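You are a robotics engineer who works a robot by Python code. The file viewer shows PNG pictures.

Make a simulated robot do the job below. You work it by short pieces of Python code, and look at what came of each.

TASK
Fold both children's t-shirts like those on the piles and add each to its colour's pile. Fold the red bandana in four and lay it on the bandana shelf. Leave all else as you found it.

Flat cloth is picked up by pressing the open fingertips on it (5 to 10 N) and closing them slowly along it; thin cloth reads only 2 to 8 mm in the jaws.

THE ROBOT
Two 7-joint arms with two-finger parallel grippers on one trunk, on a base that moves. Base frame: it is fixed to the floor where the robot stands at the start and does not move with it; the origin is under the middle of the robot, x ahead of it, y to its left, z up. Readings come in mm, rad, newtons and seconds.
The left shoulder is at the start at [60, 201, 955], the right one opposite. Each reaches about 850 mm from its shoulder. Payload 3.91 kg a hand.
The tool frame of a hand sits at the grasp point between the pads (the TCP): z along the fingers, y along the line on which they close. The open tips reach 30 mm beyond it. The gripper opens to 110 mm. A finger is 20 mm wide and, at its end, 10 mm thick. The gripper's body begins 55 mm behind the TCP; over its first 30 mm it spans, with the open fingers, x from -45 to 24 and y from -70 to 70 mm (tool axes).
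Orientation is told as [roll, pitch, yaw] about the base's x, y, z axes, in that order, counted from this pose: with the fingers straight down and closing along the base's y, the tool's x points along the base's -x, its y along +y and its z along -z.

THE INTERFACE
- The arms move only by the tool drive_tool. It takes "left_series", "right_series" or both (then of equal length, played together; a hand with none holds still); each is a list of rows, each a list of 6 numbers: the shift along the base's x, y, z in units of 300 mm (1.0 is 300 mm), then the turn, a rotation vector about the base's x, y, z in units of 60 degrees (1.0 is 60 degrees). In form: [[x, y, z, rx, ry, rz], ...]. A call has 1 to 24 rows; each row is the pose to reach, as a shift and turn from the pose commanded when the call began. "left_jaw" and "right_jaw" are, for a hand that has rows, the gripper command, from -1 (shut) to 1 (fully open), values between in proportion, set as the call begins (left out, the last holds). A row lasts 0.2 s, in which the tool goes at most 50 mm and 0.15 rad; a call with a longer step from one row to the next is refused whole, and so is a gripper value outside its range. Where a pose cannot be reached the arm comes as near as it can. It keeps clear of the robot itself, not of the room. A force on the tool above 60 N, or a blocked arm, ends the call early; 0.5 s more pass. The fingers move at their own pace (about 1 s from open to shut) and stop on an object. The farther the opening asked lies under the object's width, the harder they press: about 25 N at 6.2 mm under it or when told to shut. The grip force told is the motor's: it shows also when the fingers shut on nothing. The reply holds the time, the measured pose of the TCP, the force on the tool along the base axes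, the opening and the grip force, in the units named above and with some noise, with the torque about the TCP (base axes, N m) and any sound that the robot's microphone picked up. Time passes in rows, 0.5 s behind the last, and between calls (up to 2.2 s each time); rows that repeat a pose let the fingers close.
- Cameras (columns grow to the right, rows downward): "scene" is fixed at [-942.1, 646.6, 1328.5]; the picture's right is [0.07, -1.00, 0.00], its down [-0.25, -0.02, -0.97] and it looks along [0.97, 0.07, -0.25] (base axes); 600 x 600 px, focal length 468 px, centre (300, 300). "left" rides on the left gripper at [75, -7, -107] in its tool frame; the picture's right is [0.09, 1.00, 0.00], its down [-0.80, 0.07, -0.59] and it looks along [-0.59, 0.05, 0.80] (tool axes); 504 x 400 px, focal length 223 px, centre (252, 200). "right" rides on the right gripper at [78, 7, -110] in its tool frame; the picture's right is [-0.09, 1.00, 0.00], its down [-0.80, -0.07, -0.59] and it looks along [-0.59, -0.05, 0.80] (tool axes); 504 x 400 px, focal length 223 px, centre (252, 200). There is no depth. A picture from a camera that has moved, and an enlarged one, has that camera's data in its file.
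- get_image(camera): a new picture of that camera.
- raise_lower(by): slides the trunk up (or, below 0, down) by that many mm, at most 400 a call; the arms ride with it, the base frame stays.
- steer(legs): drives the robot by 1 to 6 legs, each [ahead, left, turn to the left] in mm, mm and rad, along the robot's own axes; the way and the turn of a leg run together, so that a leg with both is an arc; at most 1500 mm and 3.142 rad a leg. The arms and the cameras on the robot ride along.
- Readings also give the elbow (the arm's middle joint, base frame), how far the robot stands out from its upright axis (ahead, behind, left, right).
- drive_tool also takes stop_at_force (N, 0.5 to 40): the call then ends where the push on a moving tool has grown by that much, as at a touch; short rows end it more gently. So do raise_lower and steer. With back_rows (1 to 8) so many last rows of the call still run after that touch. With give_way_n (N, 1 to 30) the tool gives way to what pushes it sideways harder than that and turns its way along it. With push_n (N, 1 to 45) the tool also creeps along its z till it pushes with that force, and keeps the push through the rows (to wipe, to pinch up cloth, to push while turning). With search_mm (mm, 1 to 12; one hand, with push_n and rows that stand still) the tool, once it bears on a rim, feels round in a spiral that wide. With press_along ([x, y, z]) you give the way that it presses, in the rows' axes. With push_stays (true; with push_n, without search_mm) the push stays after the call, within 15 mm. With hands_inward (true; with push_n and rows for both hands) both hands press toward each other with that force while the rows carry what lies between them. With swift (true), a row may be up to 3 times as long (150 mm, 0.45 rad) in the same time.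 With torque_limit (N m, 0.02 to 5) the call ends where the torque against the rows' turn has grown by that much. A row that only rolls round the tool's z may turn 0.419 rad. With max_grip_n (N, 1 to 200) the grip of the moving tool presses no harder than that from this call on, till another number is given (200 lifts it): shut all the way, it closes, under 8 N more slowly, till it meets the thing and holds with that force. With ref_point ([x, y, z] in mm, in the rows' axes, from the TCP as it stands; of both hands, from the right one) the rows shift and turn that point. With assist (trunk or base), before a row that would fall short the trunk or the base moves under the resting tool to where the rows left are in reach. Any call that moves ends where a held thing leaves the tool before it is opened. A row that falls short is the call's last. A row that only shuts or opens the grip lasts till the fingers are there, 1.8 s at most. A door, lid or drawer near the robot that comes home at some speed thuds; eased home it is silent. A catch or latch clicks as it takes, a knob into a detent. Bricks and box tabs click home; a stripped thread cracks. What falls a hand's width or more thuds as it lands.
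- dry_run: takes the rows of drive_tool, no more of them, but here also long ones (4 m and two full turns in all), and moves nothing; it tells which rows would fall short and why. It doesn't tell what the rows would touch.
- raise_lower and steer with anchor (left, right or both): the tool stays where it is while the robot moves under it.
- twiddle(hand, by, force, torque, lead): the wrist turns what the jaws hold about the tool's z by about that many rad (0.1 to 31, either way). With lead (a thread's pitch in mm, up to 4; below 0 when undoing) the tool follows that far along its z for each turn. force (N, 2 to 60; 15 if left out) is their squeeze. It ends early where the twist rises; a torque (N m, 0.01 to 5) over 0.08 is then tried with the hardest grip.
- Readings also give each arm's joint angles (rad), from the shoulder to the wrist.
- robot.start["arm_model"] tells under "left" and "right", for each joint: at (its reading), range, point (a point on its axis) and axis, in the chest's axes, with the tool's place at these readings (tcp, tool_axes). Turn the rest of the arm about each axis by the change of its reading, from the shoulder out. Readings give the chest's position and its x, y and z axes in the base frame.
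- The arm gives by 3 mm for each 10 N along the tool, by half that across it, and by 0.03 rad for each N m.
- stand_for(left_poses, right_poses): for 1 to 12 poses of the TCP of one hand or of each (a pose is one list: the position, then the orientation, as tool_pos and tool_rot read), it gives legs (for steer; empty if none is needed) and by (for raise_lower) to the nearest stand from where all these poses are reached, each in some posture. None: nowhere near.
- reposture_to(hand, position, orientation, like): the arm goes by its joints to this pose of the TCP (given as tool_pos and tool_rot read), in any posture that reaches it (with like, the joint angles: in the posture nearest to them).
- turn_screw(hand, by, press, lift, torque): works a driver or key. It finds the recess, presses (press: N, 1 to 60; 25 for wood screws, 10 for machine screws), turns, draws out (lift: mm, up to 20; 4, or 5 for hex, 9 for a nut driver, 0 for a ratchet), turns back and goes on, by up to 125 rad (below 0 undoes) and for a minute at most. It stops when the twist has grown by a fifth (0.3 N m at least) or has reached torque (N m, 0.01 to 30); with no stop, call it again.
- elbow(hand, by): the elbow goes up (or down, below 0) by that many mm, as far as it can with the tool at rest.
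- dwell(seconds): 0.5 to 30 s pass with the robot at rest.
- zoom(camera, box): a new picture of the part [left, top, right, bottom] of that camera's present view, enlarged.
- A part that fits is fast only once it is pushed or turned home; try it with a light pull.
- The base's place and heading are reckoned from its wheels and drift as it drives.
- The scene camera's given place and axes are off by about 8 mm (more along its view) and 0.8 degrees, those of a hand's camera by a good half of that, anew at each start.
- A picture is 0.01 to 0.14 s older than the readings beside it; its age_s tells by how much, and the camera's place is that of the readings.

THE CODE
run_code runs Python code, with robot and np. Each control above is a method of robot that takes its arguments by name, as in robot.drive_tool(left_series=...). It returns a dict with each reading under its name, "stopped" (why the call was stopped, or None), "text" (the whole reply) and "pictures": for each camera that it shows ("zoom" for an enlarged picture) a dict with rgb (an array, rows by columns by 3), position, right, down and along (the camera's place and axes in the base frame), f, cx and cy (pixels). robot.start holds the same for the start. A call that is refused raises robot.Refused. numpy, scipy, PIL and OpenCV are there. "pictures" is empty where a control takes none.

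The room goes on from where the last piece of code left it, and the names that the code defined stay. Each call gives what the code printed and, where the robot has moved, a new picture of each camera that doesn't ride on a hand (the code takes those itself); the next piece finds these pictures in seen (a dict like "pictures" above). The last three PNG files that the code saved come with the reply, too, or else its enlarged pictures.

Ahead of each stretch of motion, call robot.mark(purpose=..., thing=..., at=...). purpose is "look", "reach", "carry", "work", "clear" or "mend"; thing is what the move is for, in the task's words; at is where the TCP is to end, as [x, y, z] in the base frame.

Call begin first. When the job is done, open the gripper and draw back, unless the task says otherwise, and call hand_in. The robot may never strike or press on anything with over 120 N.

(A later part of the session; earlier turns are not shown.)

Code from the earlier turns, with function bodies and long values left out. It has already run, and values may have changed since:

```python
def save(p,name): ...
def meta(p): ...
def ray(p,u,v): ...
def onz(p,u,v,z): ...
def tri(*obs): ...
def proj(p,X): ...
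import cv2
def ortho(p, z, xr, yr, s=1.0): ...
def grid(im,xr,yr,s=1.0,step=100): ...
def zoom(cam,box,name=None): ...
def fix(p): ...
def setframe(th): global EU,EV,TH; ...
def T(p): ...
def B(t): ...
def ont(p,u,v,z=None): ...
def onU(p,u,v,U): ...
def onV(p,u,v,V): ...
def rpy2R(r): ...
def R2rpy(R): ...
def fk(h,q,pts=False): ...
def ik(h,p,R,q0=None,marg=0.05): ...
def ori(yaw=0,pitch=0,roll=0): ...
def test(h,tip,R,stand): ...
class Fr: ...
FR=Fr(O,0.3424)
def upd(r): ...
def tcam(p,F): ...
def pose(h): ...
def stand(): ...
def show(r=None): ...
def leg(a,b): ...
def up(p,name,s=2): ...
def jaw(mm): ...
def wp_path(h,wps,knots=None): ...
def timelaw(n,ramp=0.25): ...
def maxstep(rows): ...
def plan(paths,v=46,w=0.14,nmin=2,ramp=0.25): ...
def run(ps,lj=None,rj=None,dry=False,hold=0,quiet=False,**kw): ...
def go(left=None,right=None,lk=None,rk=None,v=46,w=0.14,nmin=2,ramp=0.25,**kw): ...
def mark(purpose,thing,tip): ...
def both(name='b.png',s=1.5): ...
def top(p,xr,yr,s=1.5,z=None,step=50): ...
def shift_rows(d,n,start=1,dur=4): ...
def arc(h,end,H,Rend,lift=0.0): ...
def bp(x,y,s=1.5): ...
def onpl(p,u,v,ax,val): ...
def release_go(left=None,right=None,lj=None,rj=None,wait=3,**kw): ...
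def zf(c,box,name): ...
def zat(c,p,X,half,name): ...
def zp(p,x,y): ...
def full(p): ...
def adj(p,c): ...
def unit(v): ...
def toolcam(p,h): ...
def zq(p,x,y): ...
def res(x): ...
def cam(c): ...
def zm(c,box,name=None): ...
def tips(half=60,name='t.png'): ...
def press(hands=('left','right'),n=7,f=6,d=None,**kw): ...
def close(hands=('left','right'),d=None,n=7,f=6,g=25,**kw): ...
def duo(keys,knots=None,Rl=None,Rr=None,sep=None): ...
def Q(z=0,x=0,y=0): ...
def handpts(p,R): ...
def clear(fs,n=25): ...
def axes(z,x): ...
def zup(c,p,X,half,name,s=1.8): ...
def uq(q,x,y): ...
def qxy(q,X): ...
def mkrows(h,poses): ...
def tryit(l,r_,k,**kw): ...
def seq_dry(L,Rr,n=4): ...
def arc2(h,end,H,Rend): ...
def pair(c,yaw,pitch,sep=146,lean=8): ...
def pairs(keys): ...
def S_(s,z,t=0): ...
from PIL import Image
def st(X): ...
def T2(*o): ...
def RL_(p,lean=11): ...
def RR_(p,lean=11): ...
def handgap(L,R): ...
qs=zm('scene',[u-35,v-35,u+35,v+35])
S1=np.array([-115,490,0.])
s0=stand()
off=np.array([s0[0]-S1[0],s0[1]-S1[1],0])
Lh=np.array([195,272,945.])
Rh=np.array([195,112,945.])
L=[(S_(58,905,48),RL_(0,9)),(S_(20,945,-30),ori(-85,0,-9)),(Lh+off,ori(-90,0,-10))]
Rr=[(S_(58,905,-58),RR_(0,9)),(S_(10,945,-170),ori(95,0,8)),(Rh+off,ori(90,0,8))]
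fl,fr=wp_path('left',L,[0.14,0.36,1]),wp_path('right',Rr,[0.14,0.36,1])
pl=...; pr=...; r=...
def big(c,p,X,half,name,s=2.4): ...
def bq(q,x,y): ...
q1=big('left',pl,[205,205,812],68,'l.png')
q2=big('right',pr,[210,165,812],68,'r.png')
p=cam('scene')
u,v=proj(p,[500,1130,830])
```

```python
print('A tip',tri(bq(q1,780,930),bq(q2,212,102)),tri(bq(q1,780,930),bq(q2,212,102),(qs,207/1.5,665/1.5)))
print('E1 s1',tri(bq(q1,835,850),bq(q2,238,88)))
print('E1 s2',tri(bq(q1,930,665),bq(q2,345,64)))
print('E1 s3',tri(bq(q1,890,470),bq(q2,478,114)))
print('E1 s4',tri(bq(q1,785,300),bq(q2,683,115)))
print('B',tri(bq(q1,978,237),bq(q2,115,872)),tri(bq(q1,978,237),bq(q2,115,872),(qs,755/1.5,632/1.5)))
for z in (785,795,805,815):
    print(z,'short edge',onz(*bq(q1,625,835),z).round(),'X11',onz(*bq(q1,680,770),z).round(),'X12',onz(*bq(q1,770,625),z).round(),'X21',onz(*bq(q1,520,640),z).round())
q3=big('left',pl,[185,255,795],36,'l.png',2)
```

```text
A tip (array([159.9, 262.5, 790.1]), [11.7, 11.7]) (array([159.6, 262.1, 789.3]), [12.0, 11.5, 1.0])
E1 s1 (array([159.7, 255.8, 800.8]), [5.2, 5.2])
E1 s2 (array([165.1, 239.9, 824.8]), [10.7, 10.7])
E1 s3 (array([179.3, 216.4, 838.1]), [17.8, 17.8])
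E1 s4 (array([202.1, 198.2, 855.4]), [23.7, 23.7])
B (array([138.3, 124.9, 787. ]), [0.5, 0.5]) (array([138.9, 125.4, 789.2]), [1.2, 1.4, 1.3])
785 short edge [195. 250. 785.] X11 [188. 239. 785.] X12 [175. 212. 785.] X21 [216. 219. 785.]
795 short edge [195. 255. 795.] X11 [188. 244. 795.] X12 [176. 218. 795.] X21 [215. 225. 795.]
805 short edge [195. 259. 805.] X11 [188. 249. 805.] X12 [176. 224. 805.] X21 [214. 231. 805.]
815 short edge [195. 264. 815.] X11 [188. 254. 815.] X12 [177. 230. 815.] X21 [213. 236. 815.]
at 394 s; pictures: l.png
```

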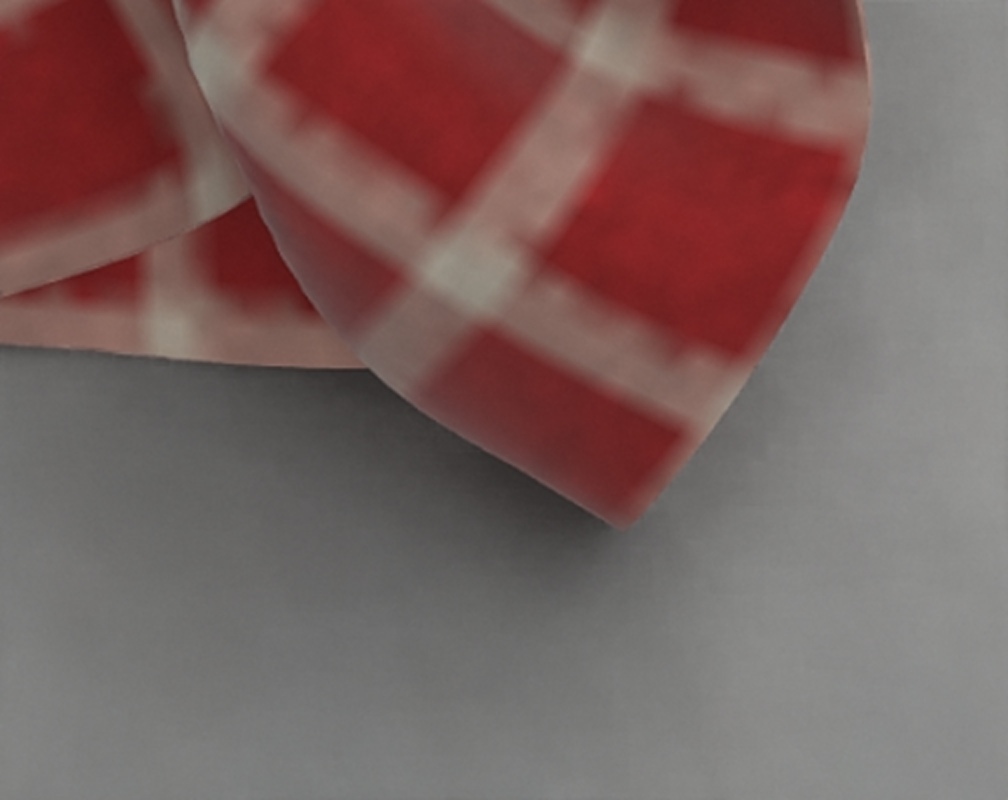

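```python
def epi(src,pts,dsts,zr=(780,880)):
    cols=[(255,255,0),(0,255,0),(0,255,255),(255,0,255),(0,0,255),(255,128,0),(255,255,255)]
    for q,name,flip,s in dsts:
        im=q['rgb'][::-1,::-1] if flip else q['rgb']
        im=cv2.resize(np.ascontiguousarray(im),None,fx=s,fy=s,interpolation=cv2.INTER_CUBIC); H,W=q['rgb'].shape[:2]
        for k,(x,y) in enumerate(pts):
            for z in range(zr[0],zr[1]+1,5):
                u,v=proj(q,onz(*src(x,y),z)); 
                if flip: u,v=W-u,H-v
                cv2.circle(im,(int(u*s),int(v*s)),4 if (z-780)%20==0 else 2,cols[k%7],-1)
        Image.fromarray(im).save(name)
epi(lambda x,y:bq(q1,x,y),[(780,930),(835,850),(930,665),(890,470),(785,300),(625,835),(335,805)],[(q2,'r.png',True,2.4),(qs,'s.png',False,1.5)])
```

```text
at 394 s; pictures: r.png, s.png
```

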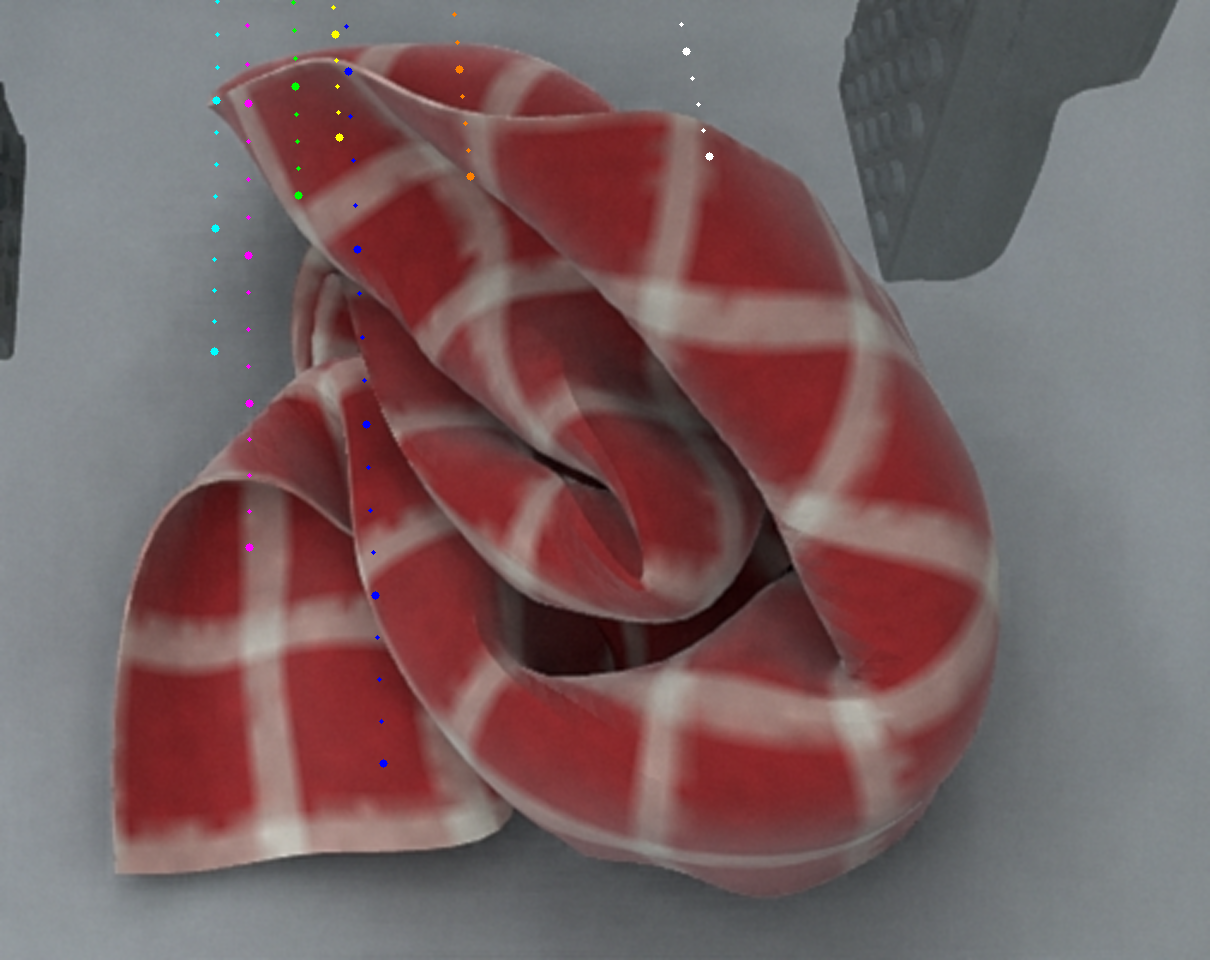

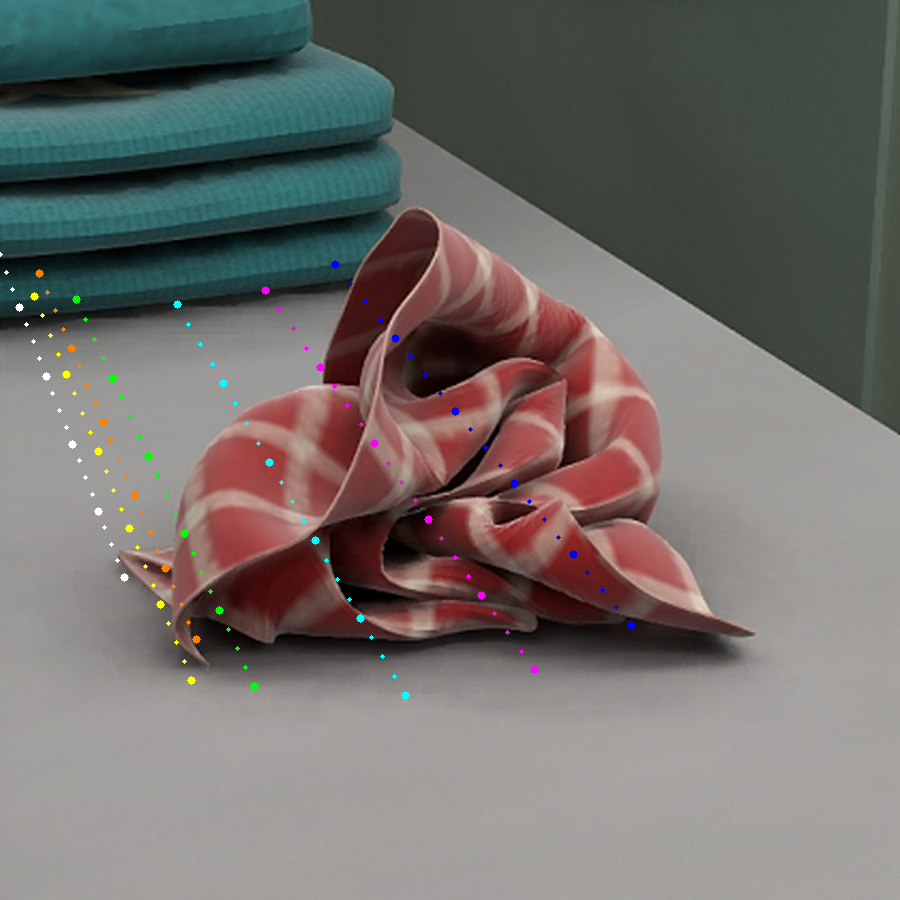

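```python
print(tri(bq(q2,130,645),bq(q1,975,322)))
Rr=[((152,128,850),ori(90,0,3)),((148,135,800),ori(90,0,0)),((148,135,783),ori(90,0,0))]
L=[((220,420,960),ori(-90,0,-45)),((260,570,950),ori(-90,0,-88))]
fl,fr=wp_path('left',L),wp_path('right',Rr,[0.45,0.8,1])
print(clear([fl]),clear([fr]),min(handgap(fl(s),fr(s)) for s in np.linspace(0,1,30)))
r=go(left=fl,right=fr,dry=True)
S=(*stand()[:2],1139,0)
print(test('left',*L[-1],S))
for tip,R in [((270,330,1270),ori(90,30,0)),((270,330,1270),ori(90,15,0)),((270,330,1270),ori(90,0,0)),((270,330,1270),ori(90,20,-20))]: print(test('right',tip,R,S))
```

```text
(array([140.6, 153.7, 796.1]), [0.8, 0.8])
{'tray': 234, 'brL': 314, 'brR': 367, 'cab': 377, 'table': 73, 'wall': 420} {'tray': 241, 'brL': 339, 'brR': 321, 'cab': 232, 'table': 88, 'wall': 487} 98.348202432783
12 rows; every row is in reach
(array([ 1.24,  1.43,  0.97,  1.88, -0.04,  0.86, -2.06]), np.float64(0.0))
(array([-0.82, -0.14, -0.17,  1.83, -0.63,  1.26, -0.88]), np.float64(0.0))
(array([-0.68,  0.01, -0.13,  1.62, -0.43,  1.47, -1.04]), np.float64(0.0))
(array([-0.5 ,  0.17, -0.04,  1.42, -0.31,  1.71, -1.13]), np.float64(0.0))
(array([-0.75,  0.09, -0.01,  1.67, -0.74,  1.59, -0.89]), np.float64(0.0))
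at 394 s; pictures: scene
```

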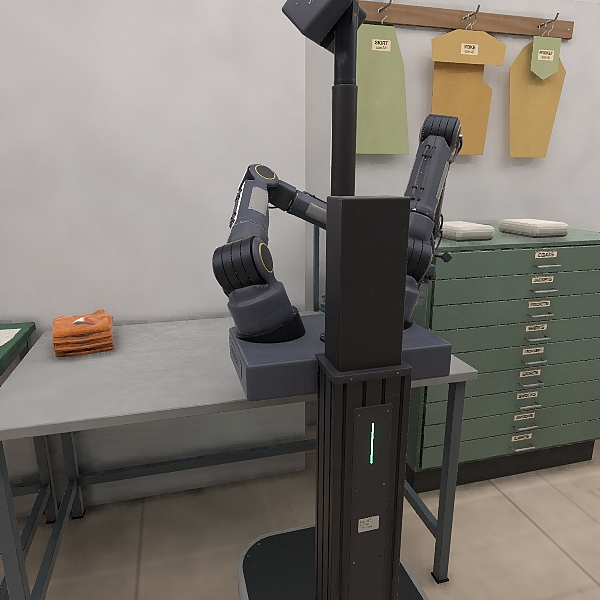

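```python
mark('reach','red bandana: first corner',(148,135,783))
r=go(left=fl,right=fr,lj=50,rj=28,v=42)
print(r.get('left_elbow'),FR.T(r['left_elbow']) if 'left_elbow' in r else [k for k in r])
tips(70)
```

```text
left tip [259.3 569.2 949.3] z [ 0.   -1.   -0.03] y [1. 0. 0.] F [ 0.7 -1.6 -0.4] open 49.5 grip 0.0 q [ 1.41  1.82  1.31  1.89 -0.68  1.01 -1.52]
right tip [147.1 134.  783.1] z [-0.    0.01 -1.  ] y [-1.  0.  0.] F [0.  0.1 0.1] open 28.1 grip 0.1 q [ 0.42  0.79 -0.39  2.24 -0.07 -0.06 -2.16]
t 398.0 stand [-1.17617e+02  4.90251e+02  4.00000e-03] chest z 1138.6
[31.0, 1132.0, 949.0] [ -6.83066052 969.04821768 949.        ]
at 398 s; pictures: scene, t.png
```

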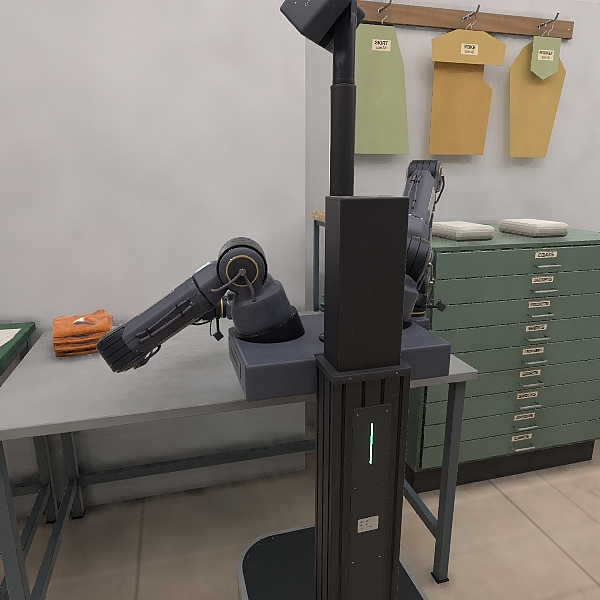

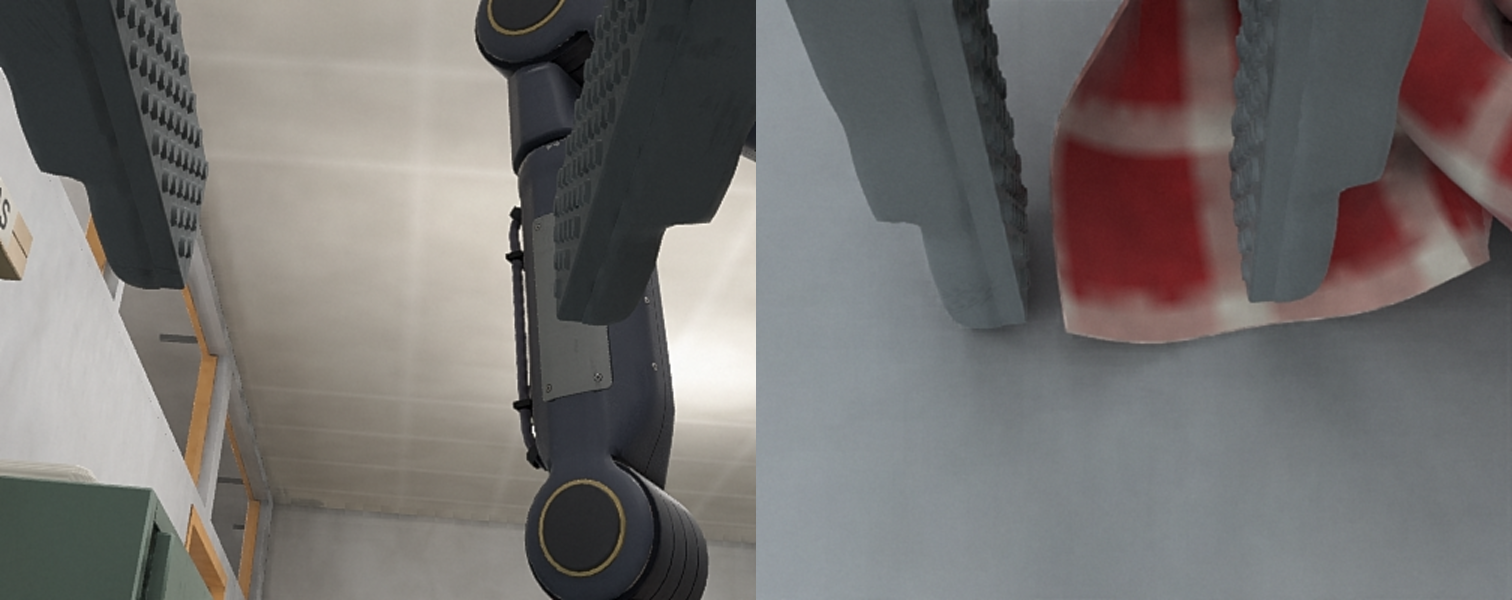

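```python
r=press(('right',),n=4,f=6)
r=close(('right',),d={'right':[7,0,0]},n=7,f=6,g=25)
tips(70)
```

```text
left tip [259.6 568.7 949.7] z [ 0.   -1.   -0.03] y [1. 0. 0.] F [ 0.6 -1.8 -0.3] open 49.5 grip 0.2 q [ 1.4   1.82  1.31  1.89 -0.68  1.01 -1.52]
right tip [147.8 134.4 781.7] z [ 0.  0. -1.] y [-1.  0.  0.] F [-1.4 -0.   5.7] open 27.7 grip 0.0 q [ 0.42  0.79 -0.39  2.23 -0.07 -0.07 -2.16]
t 399.1 stand [-1.17617e+02  4.90251e+02  4.00000e-03] chest z 1138.7
left tip [259.6 568.8 949.9] z [ 0.   -1.   -0.03] y [1. 0. 0.] F [ 0.6 -1.7 -0.4] open 49.5 grip 0.1 q [ 1.4   1.82  1.31  1.89 -0.68  1.01 -1.52]
right tip [153.6 134.7 781.4] z [ 0.  0. -1.] y [-1.  0. -0.] F [-1.2 -0.9  6.7] open 1.6 grip 25.5 q [ 0.4   0.8  -0.39  2.22 -0.06 -0.05 -2.15]
t 401.5 stand [-1.17617e+02  4.90251e+02  4.00000e-03] chest z 1138.7
at 402 s; pictures: scene, t.png
```

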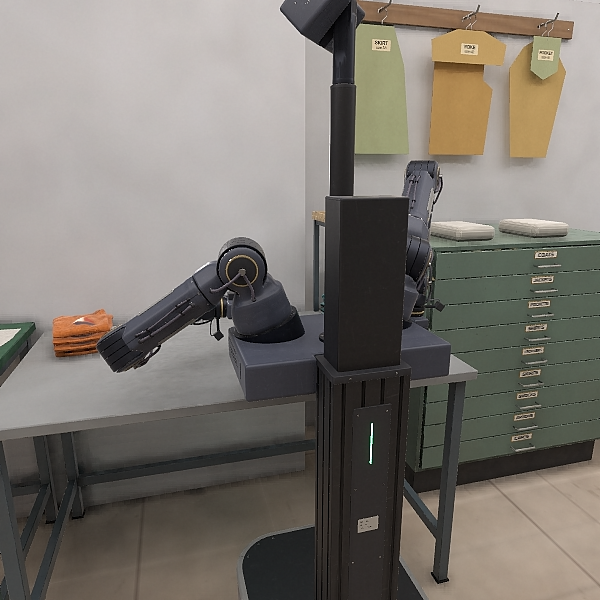

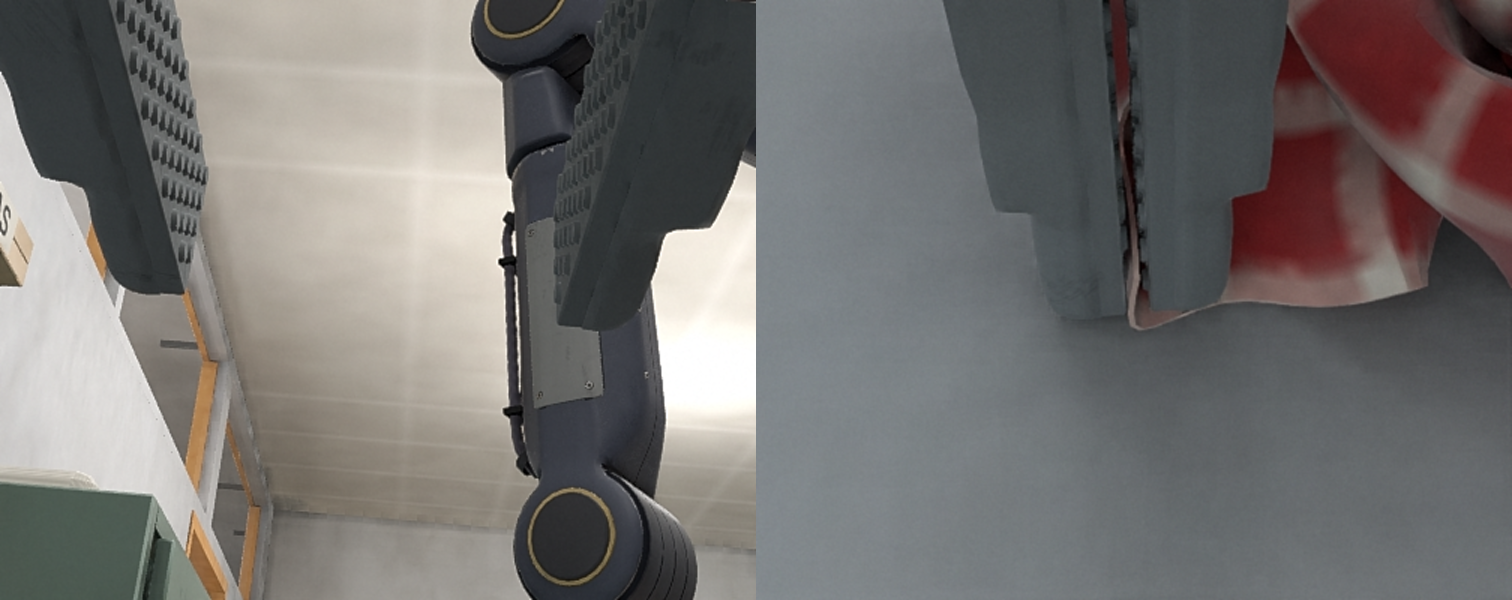

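```python
Rr=[((150,135,870),ori(90,3,0)),((195,190,1080),ori(90,8,-6)),((260,320,1285),ori(90,10,-15))]
fr=wp_path('right',Rr); print(clear([fr]))
r=go(right=fr,dry=True)
if 'every row' in r['text']:
    mark('work','red bandana: lift it so that it hangs open',Rr[-1][0])
    r=go(right=fr,v=44)
    pl,pr=both()
    ql=zup('left',pl,[260,320,1000],150,'l.png',2)
```

```text
{'tray': 227, 'brL': 317, 'brR': 340, 'cab': 285, 'table': 86, 'wall': 436}
16 rows; every row is in reach
left tip [259.6 569.3 949.3] z [ 0.   -1.   -0.03] y [1. 0. 0.] F [ 0.7 -1.4 -0.3] open 49.5 grip 0.1 q [ 1.4   1.82  1.31  1.89 -0.68  1.01 -1.52]
right tip [ 261.8  319.2 1282.3] z [ 0.17 -0.25 -0.95] y [-0.98 -0.05 -0.17] F [-0.3  0.1 -0.5] open 1.6 grip 25.4 q [-0.86  0.1  -0.25  1.53 -0.58  1.7  -1.04]
t 406.1 stand [-1.17617e+02  4.90251e+02  4.00000e-03] chest z 1138.2
at 408 s; pictures: scene, b.png, l.png
```

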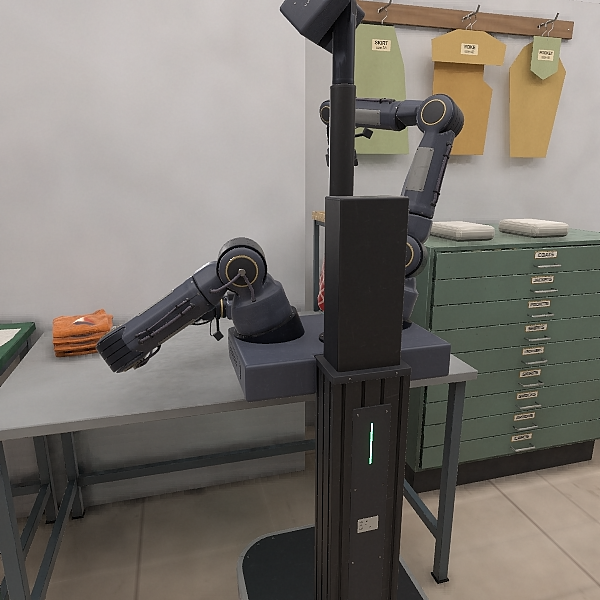

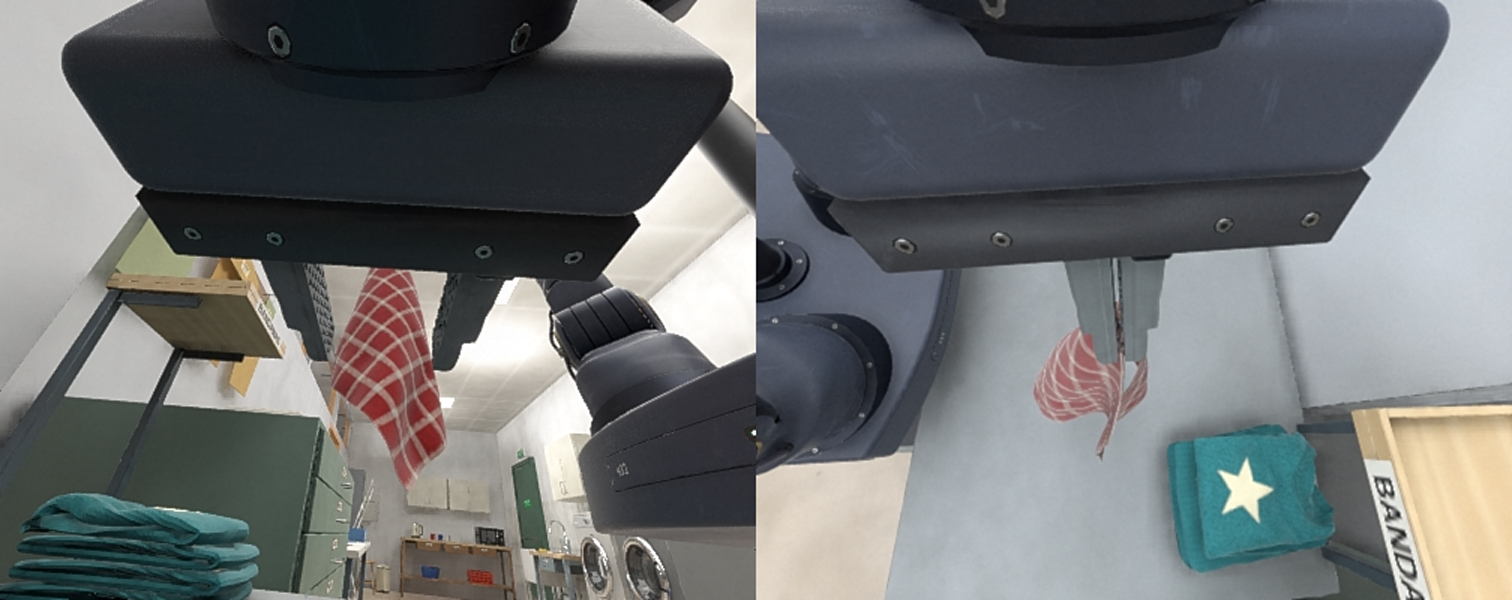

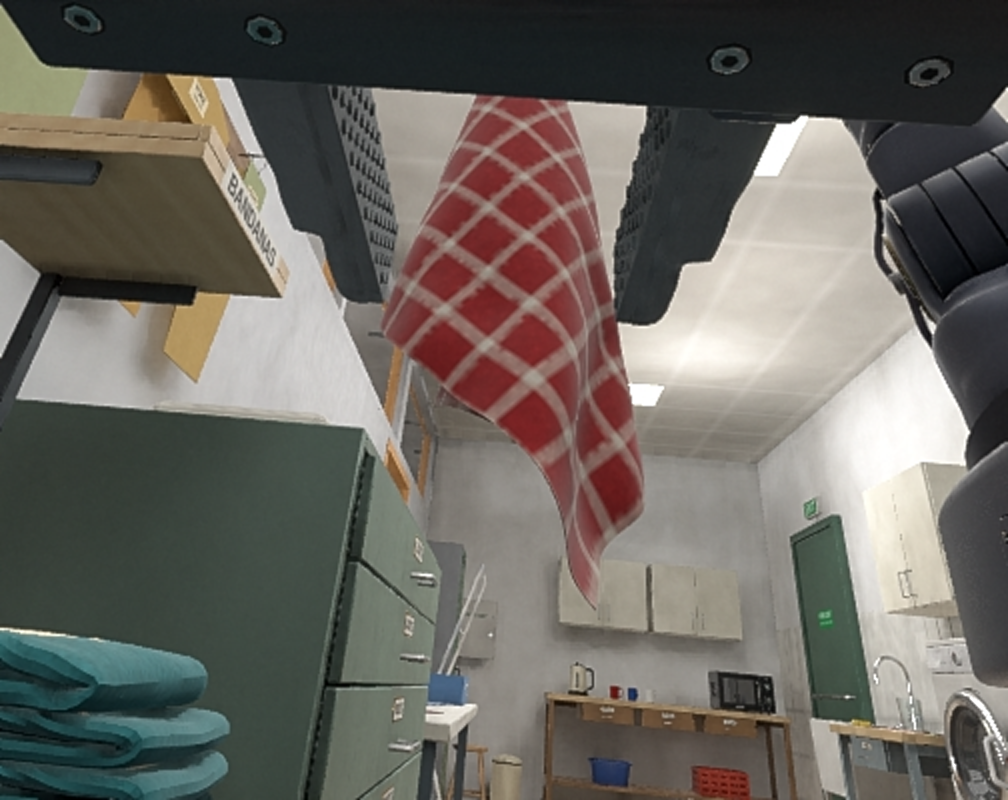

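```python
u,v=bp(1095,395); qr=zm('right',[u-62,v-50,u+62,v+50]); qr['s']=2.2
Image.fromarray(cv2.resize(qr['rgb'][::-1,::-1],None,fx=2.2,fy=2.2,interpolation=cv2.INTER_CUBIC)).save('r.png')
ql=zup('left',pl,[255,320,975],70,'l.png',2.2)
p=cam('scene'); u,v=proj(p,[260,330,1000]); qs=zm('scene',[u-50,v-50,u+50,v+50],'s.png')
```

```text
at 410 s; pictures: r.png, l.png, s.png
```

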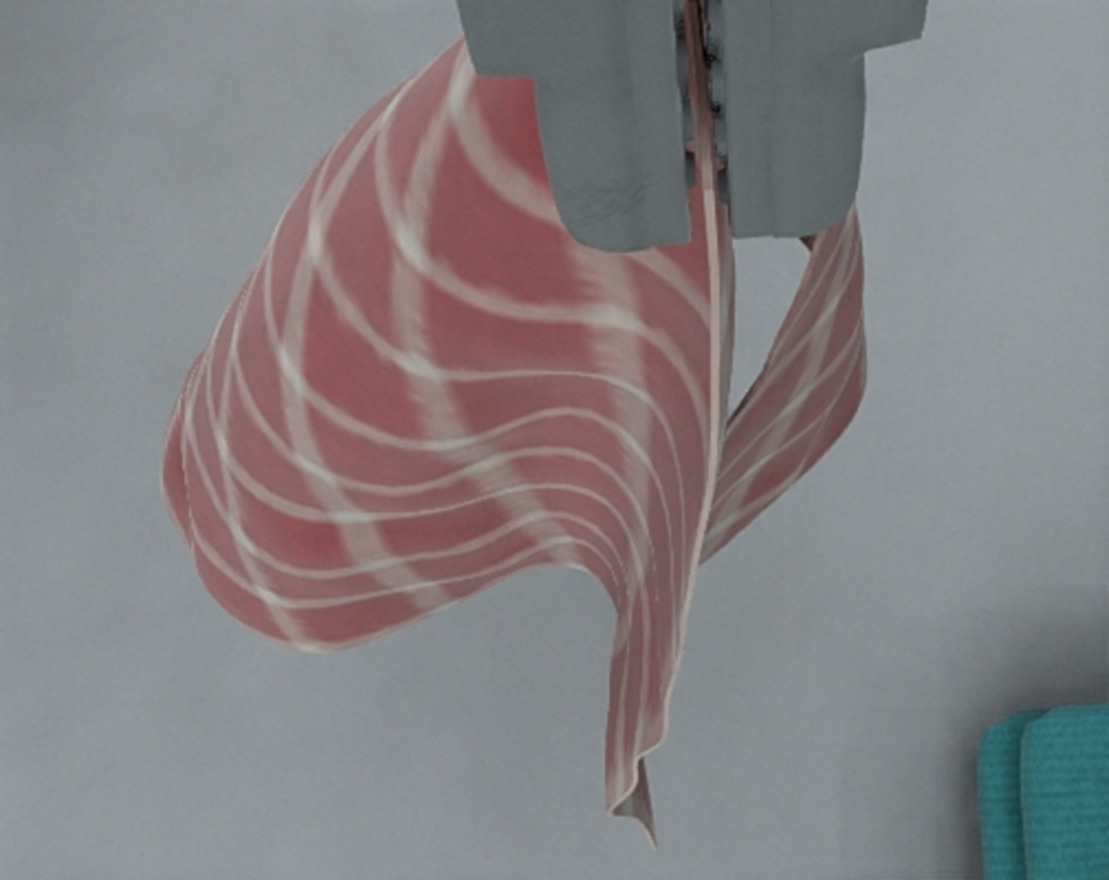

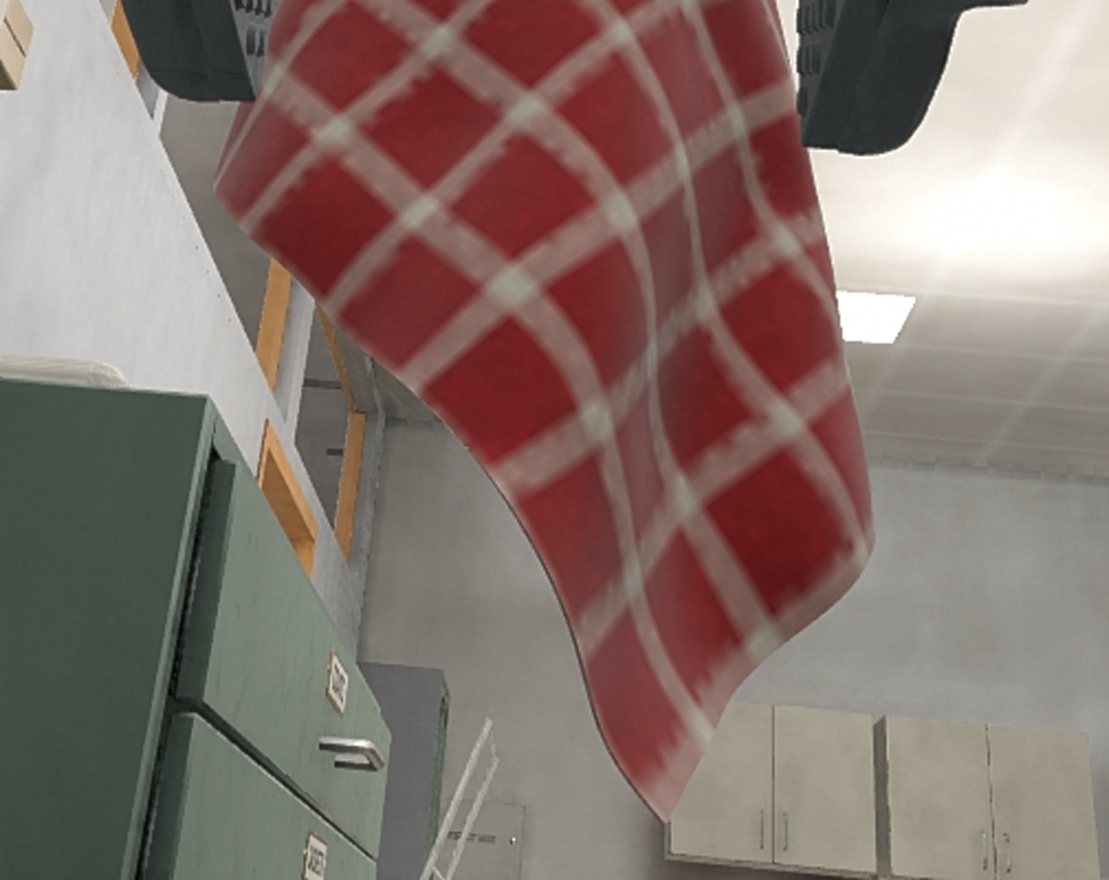

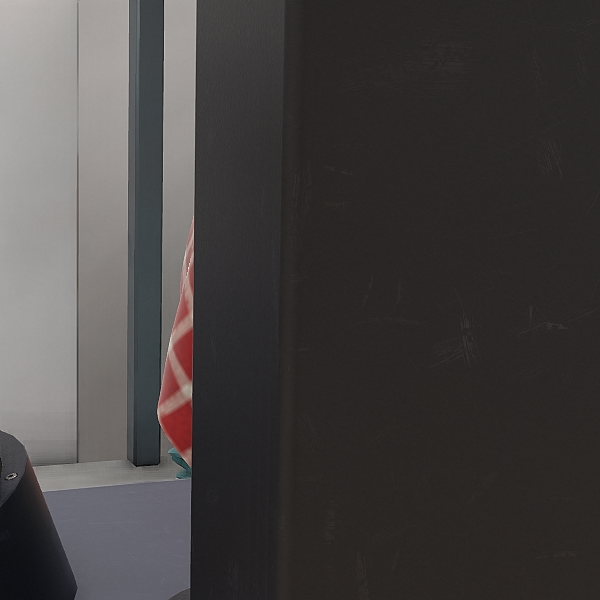

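```python
print('A',[onpl(*uq(ql,665,820),1,V) for V in (300,330,360)])
print('X',[onz(*bq(qr,655,848),z).round() for z in (980,1000,1020)])
p0,R0=pose('right'); p1=np.array([270,345,1255.])
def fr(s): return p0+(p1-p0)*s, Q(-180*s)@R0
print(clear([fr]))
r=go(right=fr,dry=True)
print(test('right',*fr(1),S))
```

```text
A [array([224.6, 300. , 906.4]), array([226.9, 330. , 904.1]), array([229.1, 360. , 901.7])]
X [array([292., 242., 980.]), array([ 290.,  243., 1000.]), array([ 287.,  245., 1020.])]
{'tray': 175, 'brL': 260, 'brR': 337, 'cab': 447, 'table': 533, 'wall': 342}
28 rows; every row is in reach
(array([-0.61,  0.24, -0.39,  1.38,  0.04,  1.73,  1.79]), np.float64(0.0))
at 410 s; pictures: scene
```

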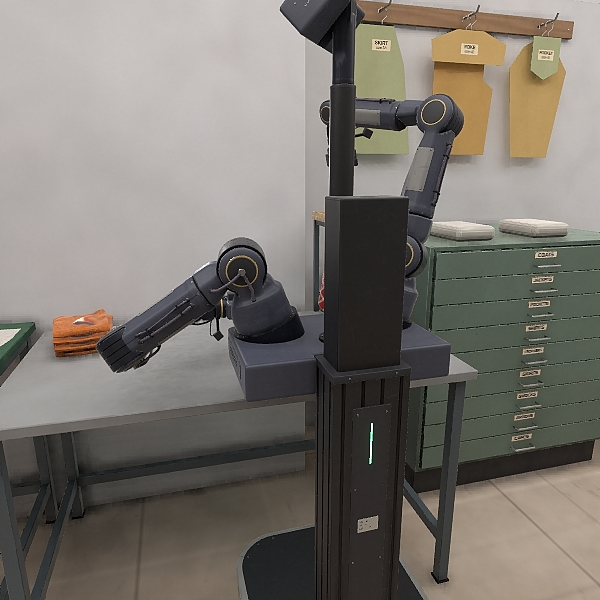

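```python
mark('work','red bandana: turn its next corner toward the left hand',p1)
r=go(right=fr,w=0.148,ramp=0.1)
pl,pr=both()
ql=zup('left',pl,[260,390,985],95,'l.png',2.2)
u,v=bp(1135,395); qr=zm('right',[u-70,v-56,u+70,v+56]); qr['s']=2.2
Image.fromarray(cv2.resize(qr['rgb'][::-1,::-1],None,fx=2.2,fy=2.2,interpolation=cv2.INTER_CUBIC)).save('r.png')
```

```text
left tip [259.6 569.4 949.4] z [ 0.   -1.   -0.03] y [1. 0. 0.] F [ 0.7 -1.6 -0.3] open 49.5 grip 0.1 q [ 1.4   1.82  1.31  1.89 -0.68  1.01 -1.52]
right tip [ 269.2  345.1 1255.4] z [-0.17  0.26 -0.95] y [ 0.98  0.05 -0.17] F [-0.   0.2 -0.6] open 1.6 grip 25.3 q [-0.98  0.29 -0.91  1.39  0.16  1.75  1.66]
t 414.9 stand [-1.17617e+02  4.90251e+02  4.00000e-03] chest z 1138.0
at 417 s; pictures: scene, b.png, l.png, r.png
```

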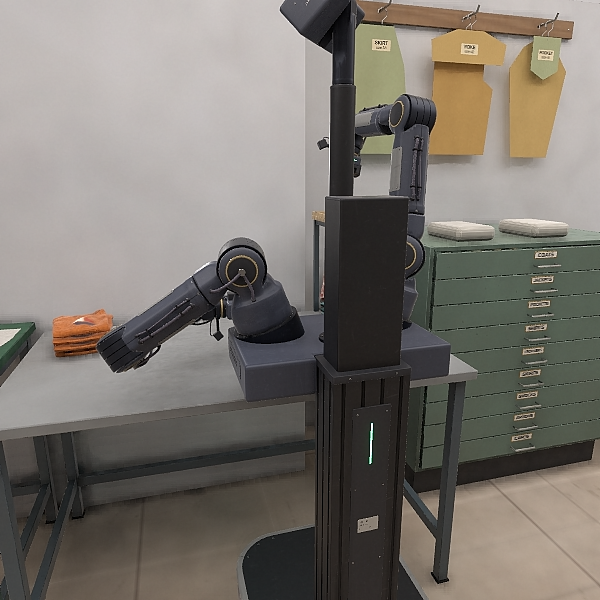

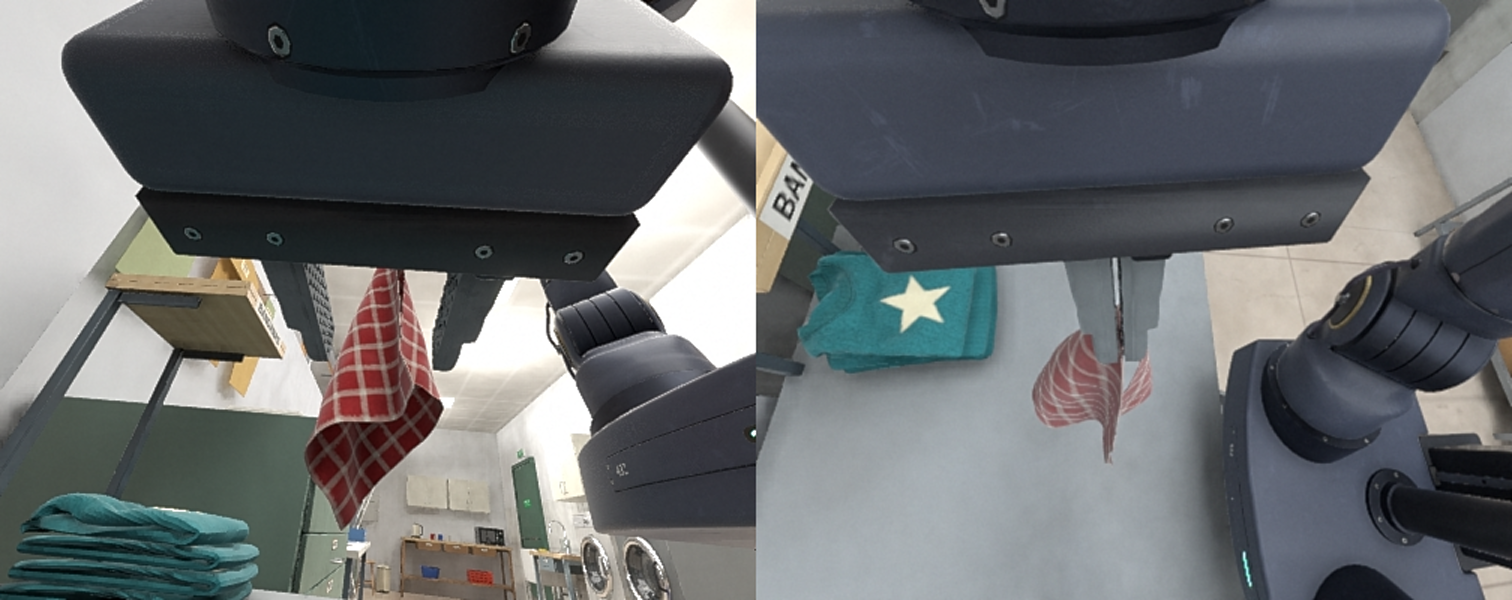

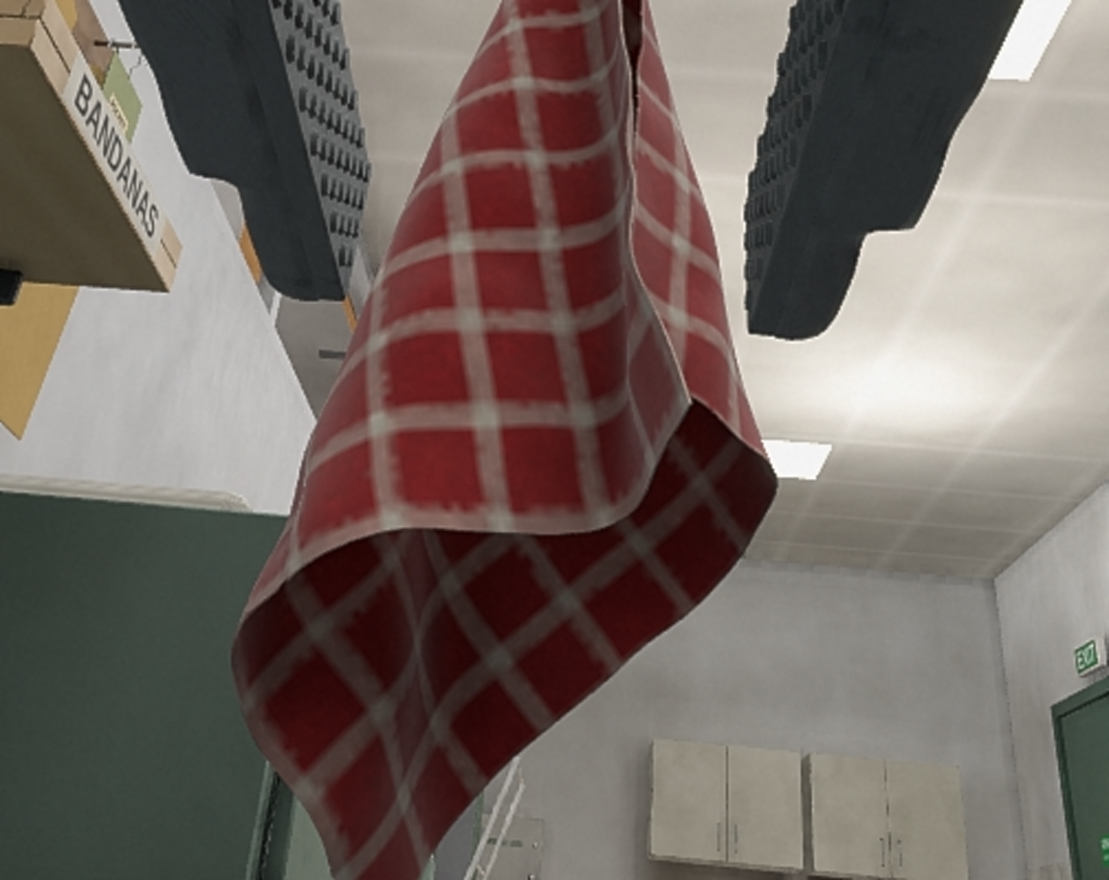

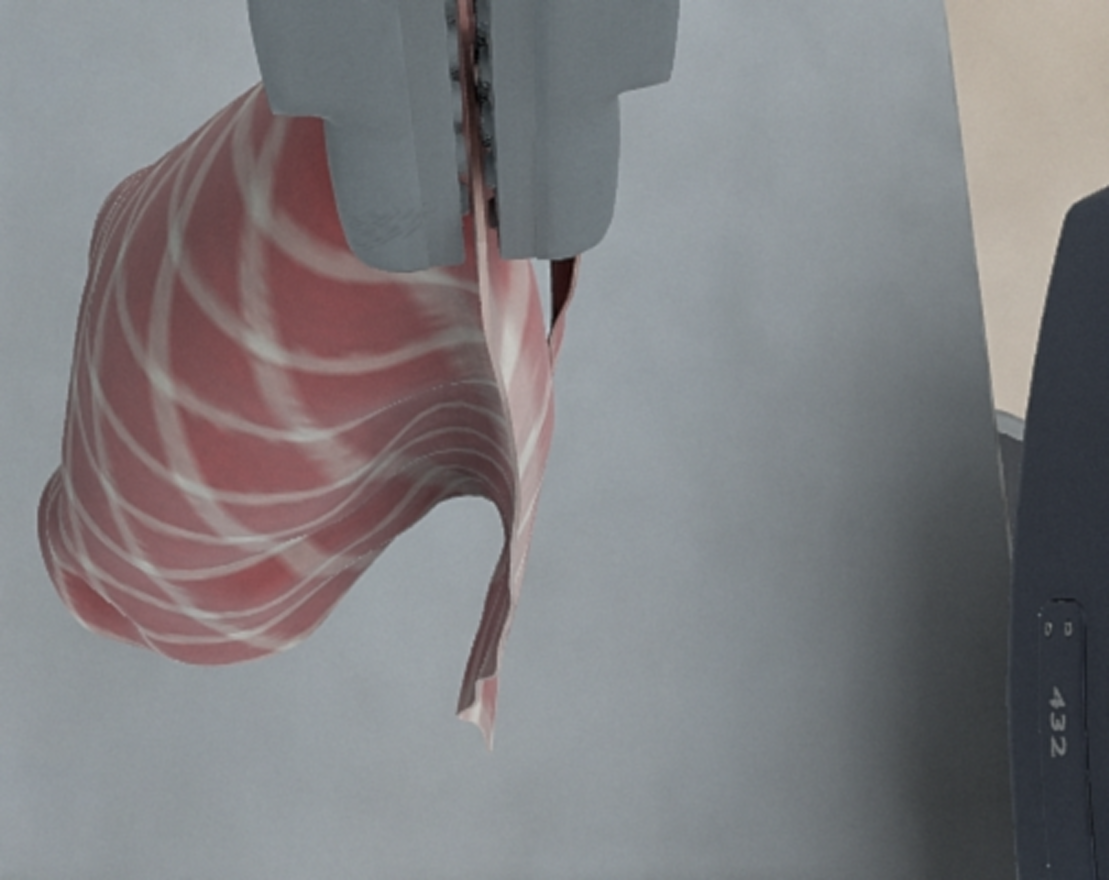

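```python
print(tri(uq(ql,690,400),bq(qr,491,750)))
ql=zup('left',pl,[255,420,985],70,'l.png',2.2)
u,v=bp(1115,415); qr=zm('right',[u-50,v-40,u+50,v+40]); qr['s']=2.2
Image.fromarray(cv2.resize(qr['rgb'][::-1,::-1],None,fx=2.2,fy=2.2,interpolation=cv2.INTER_CUBIC)).save('r.png')
```

```text
(array([225.7, 409.3, 990.9]), [0.1, 0.1])
at 420 s; pictures: l.png, r.png
```

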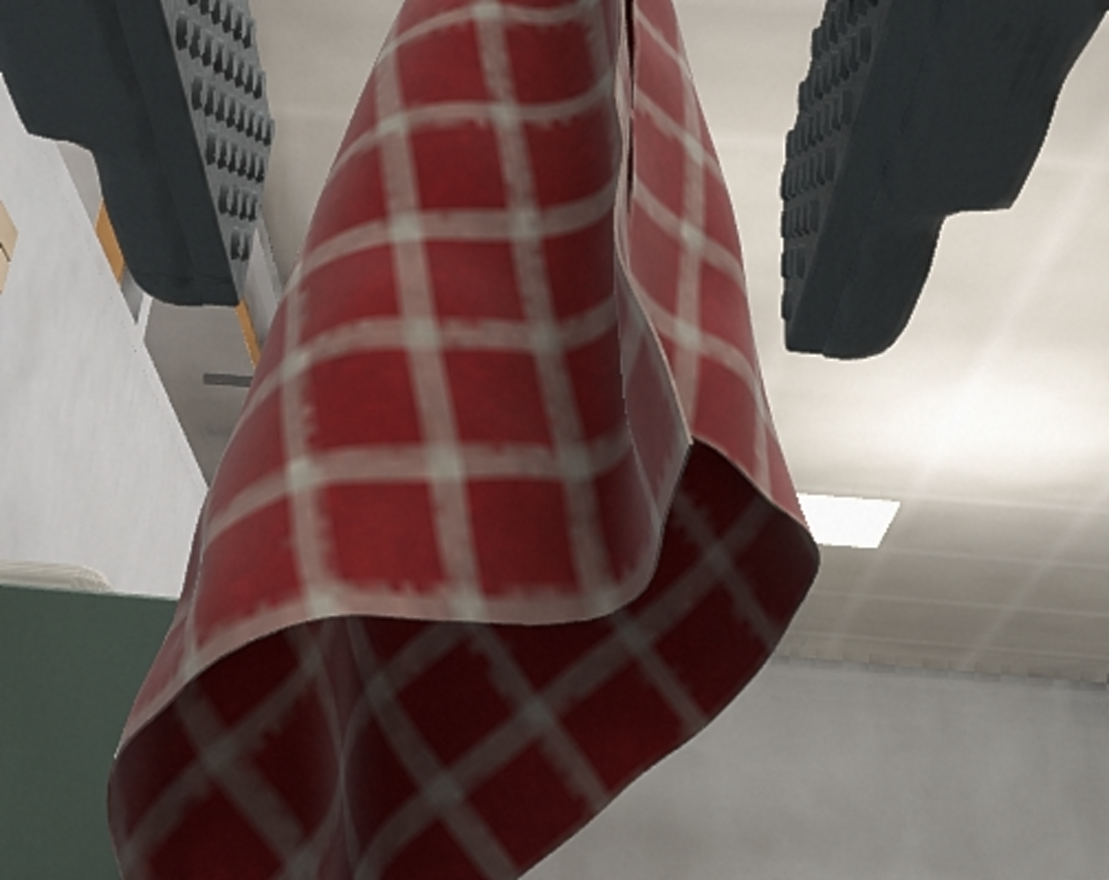

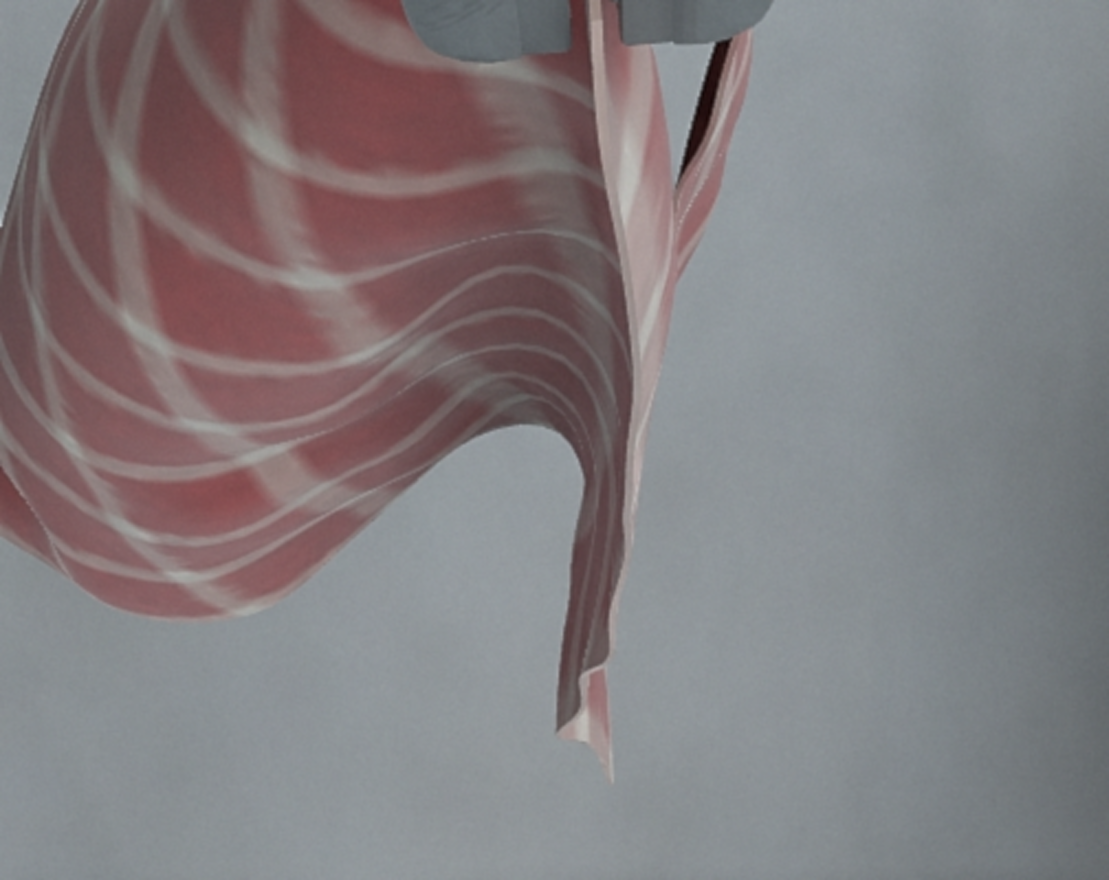

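```python
X,e=tri(uq(ql,691,441),bq(qr,611,780)); print(X,e)
RLx=ori(-90,0,-90)
mark('reach','red bandana: second corner',X+[2,-22,6])
r=go(left=[((240,500,978),ori(-90,0,-89)),(X+[3,22,6],RLx)],lj=36,v=40)
pl=cam('left'); ql=zup('left',pl,X+[0,-5,20],70,'l.png',2.2)
u,v=bp(1115,440); qr=zm('right',[u-50,v-40,u+50,v+40]); qr['s']=2.2
Image.fromarray(cv2.resize(qr['rgb'][::-1,::-1],None,fx=2.2,fy=2.2,interpolation=cv2.INTER_CUBIC)).save('r.png')
```

```text
[227.2 416.1 988.5] [2.2, 2.2]
left tip [230.3 437.8 994.7] z [-0. -1.  0.] y [ 1. -0.  0.] F [ 0.9 -1.5 -0.6] open 35.9 grip 0.1 q [ 1.13  1.83  1.19  2.11 -0.82  0.52 -1.3 ]
right tip [ 269.   344.8 1255.3] z [-0.18  0.26 -0.95] y [ 0.98  0.05 -0.17] F [-0.   0.2 -0.5] open 1.6 grip 25.2 q [-0.98  0.29 -0.91  1.39  0.16  1.75  1.66]
t 422.1 stand [-1.17617e+02  4.90251e+02  4.00000e-03] chest z 1138.0
at 422 s; pictures: scene, l.png, r.png
```

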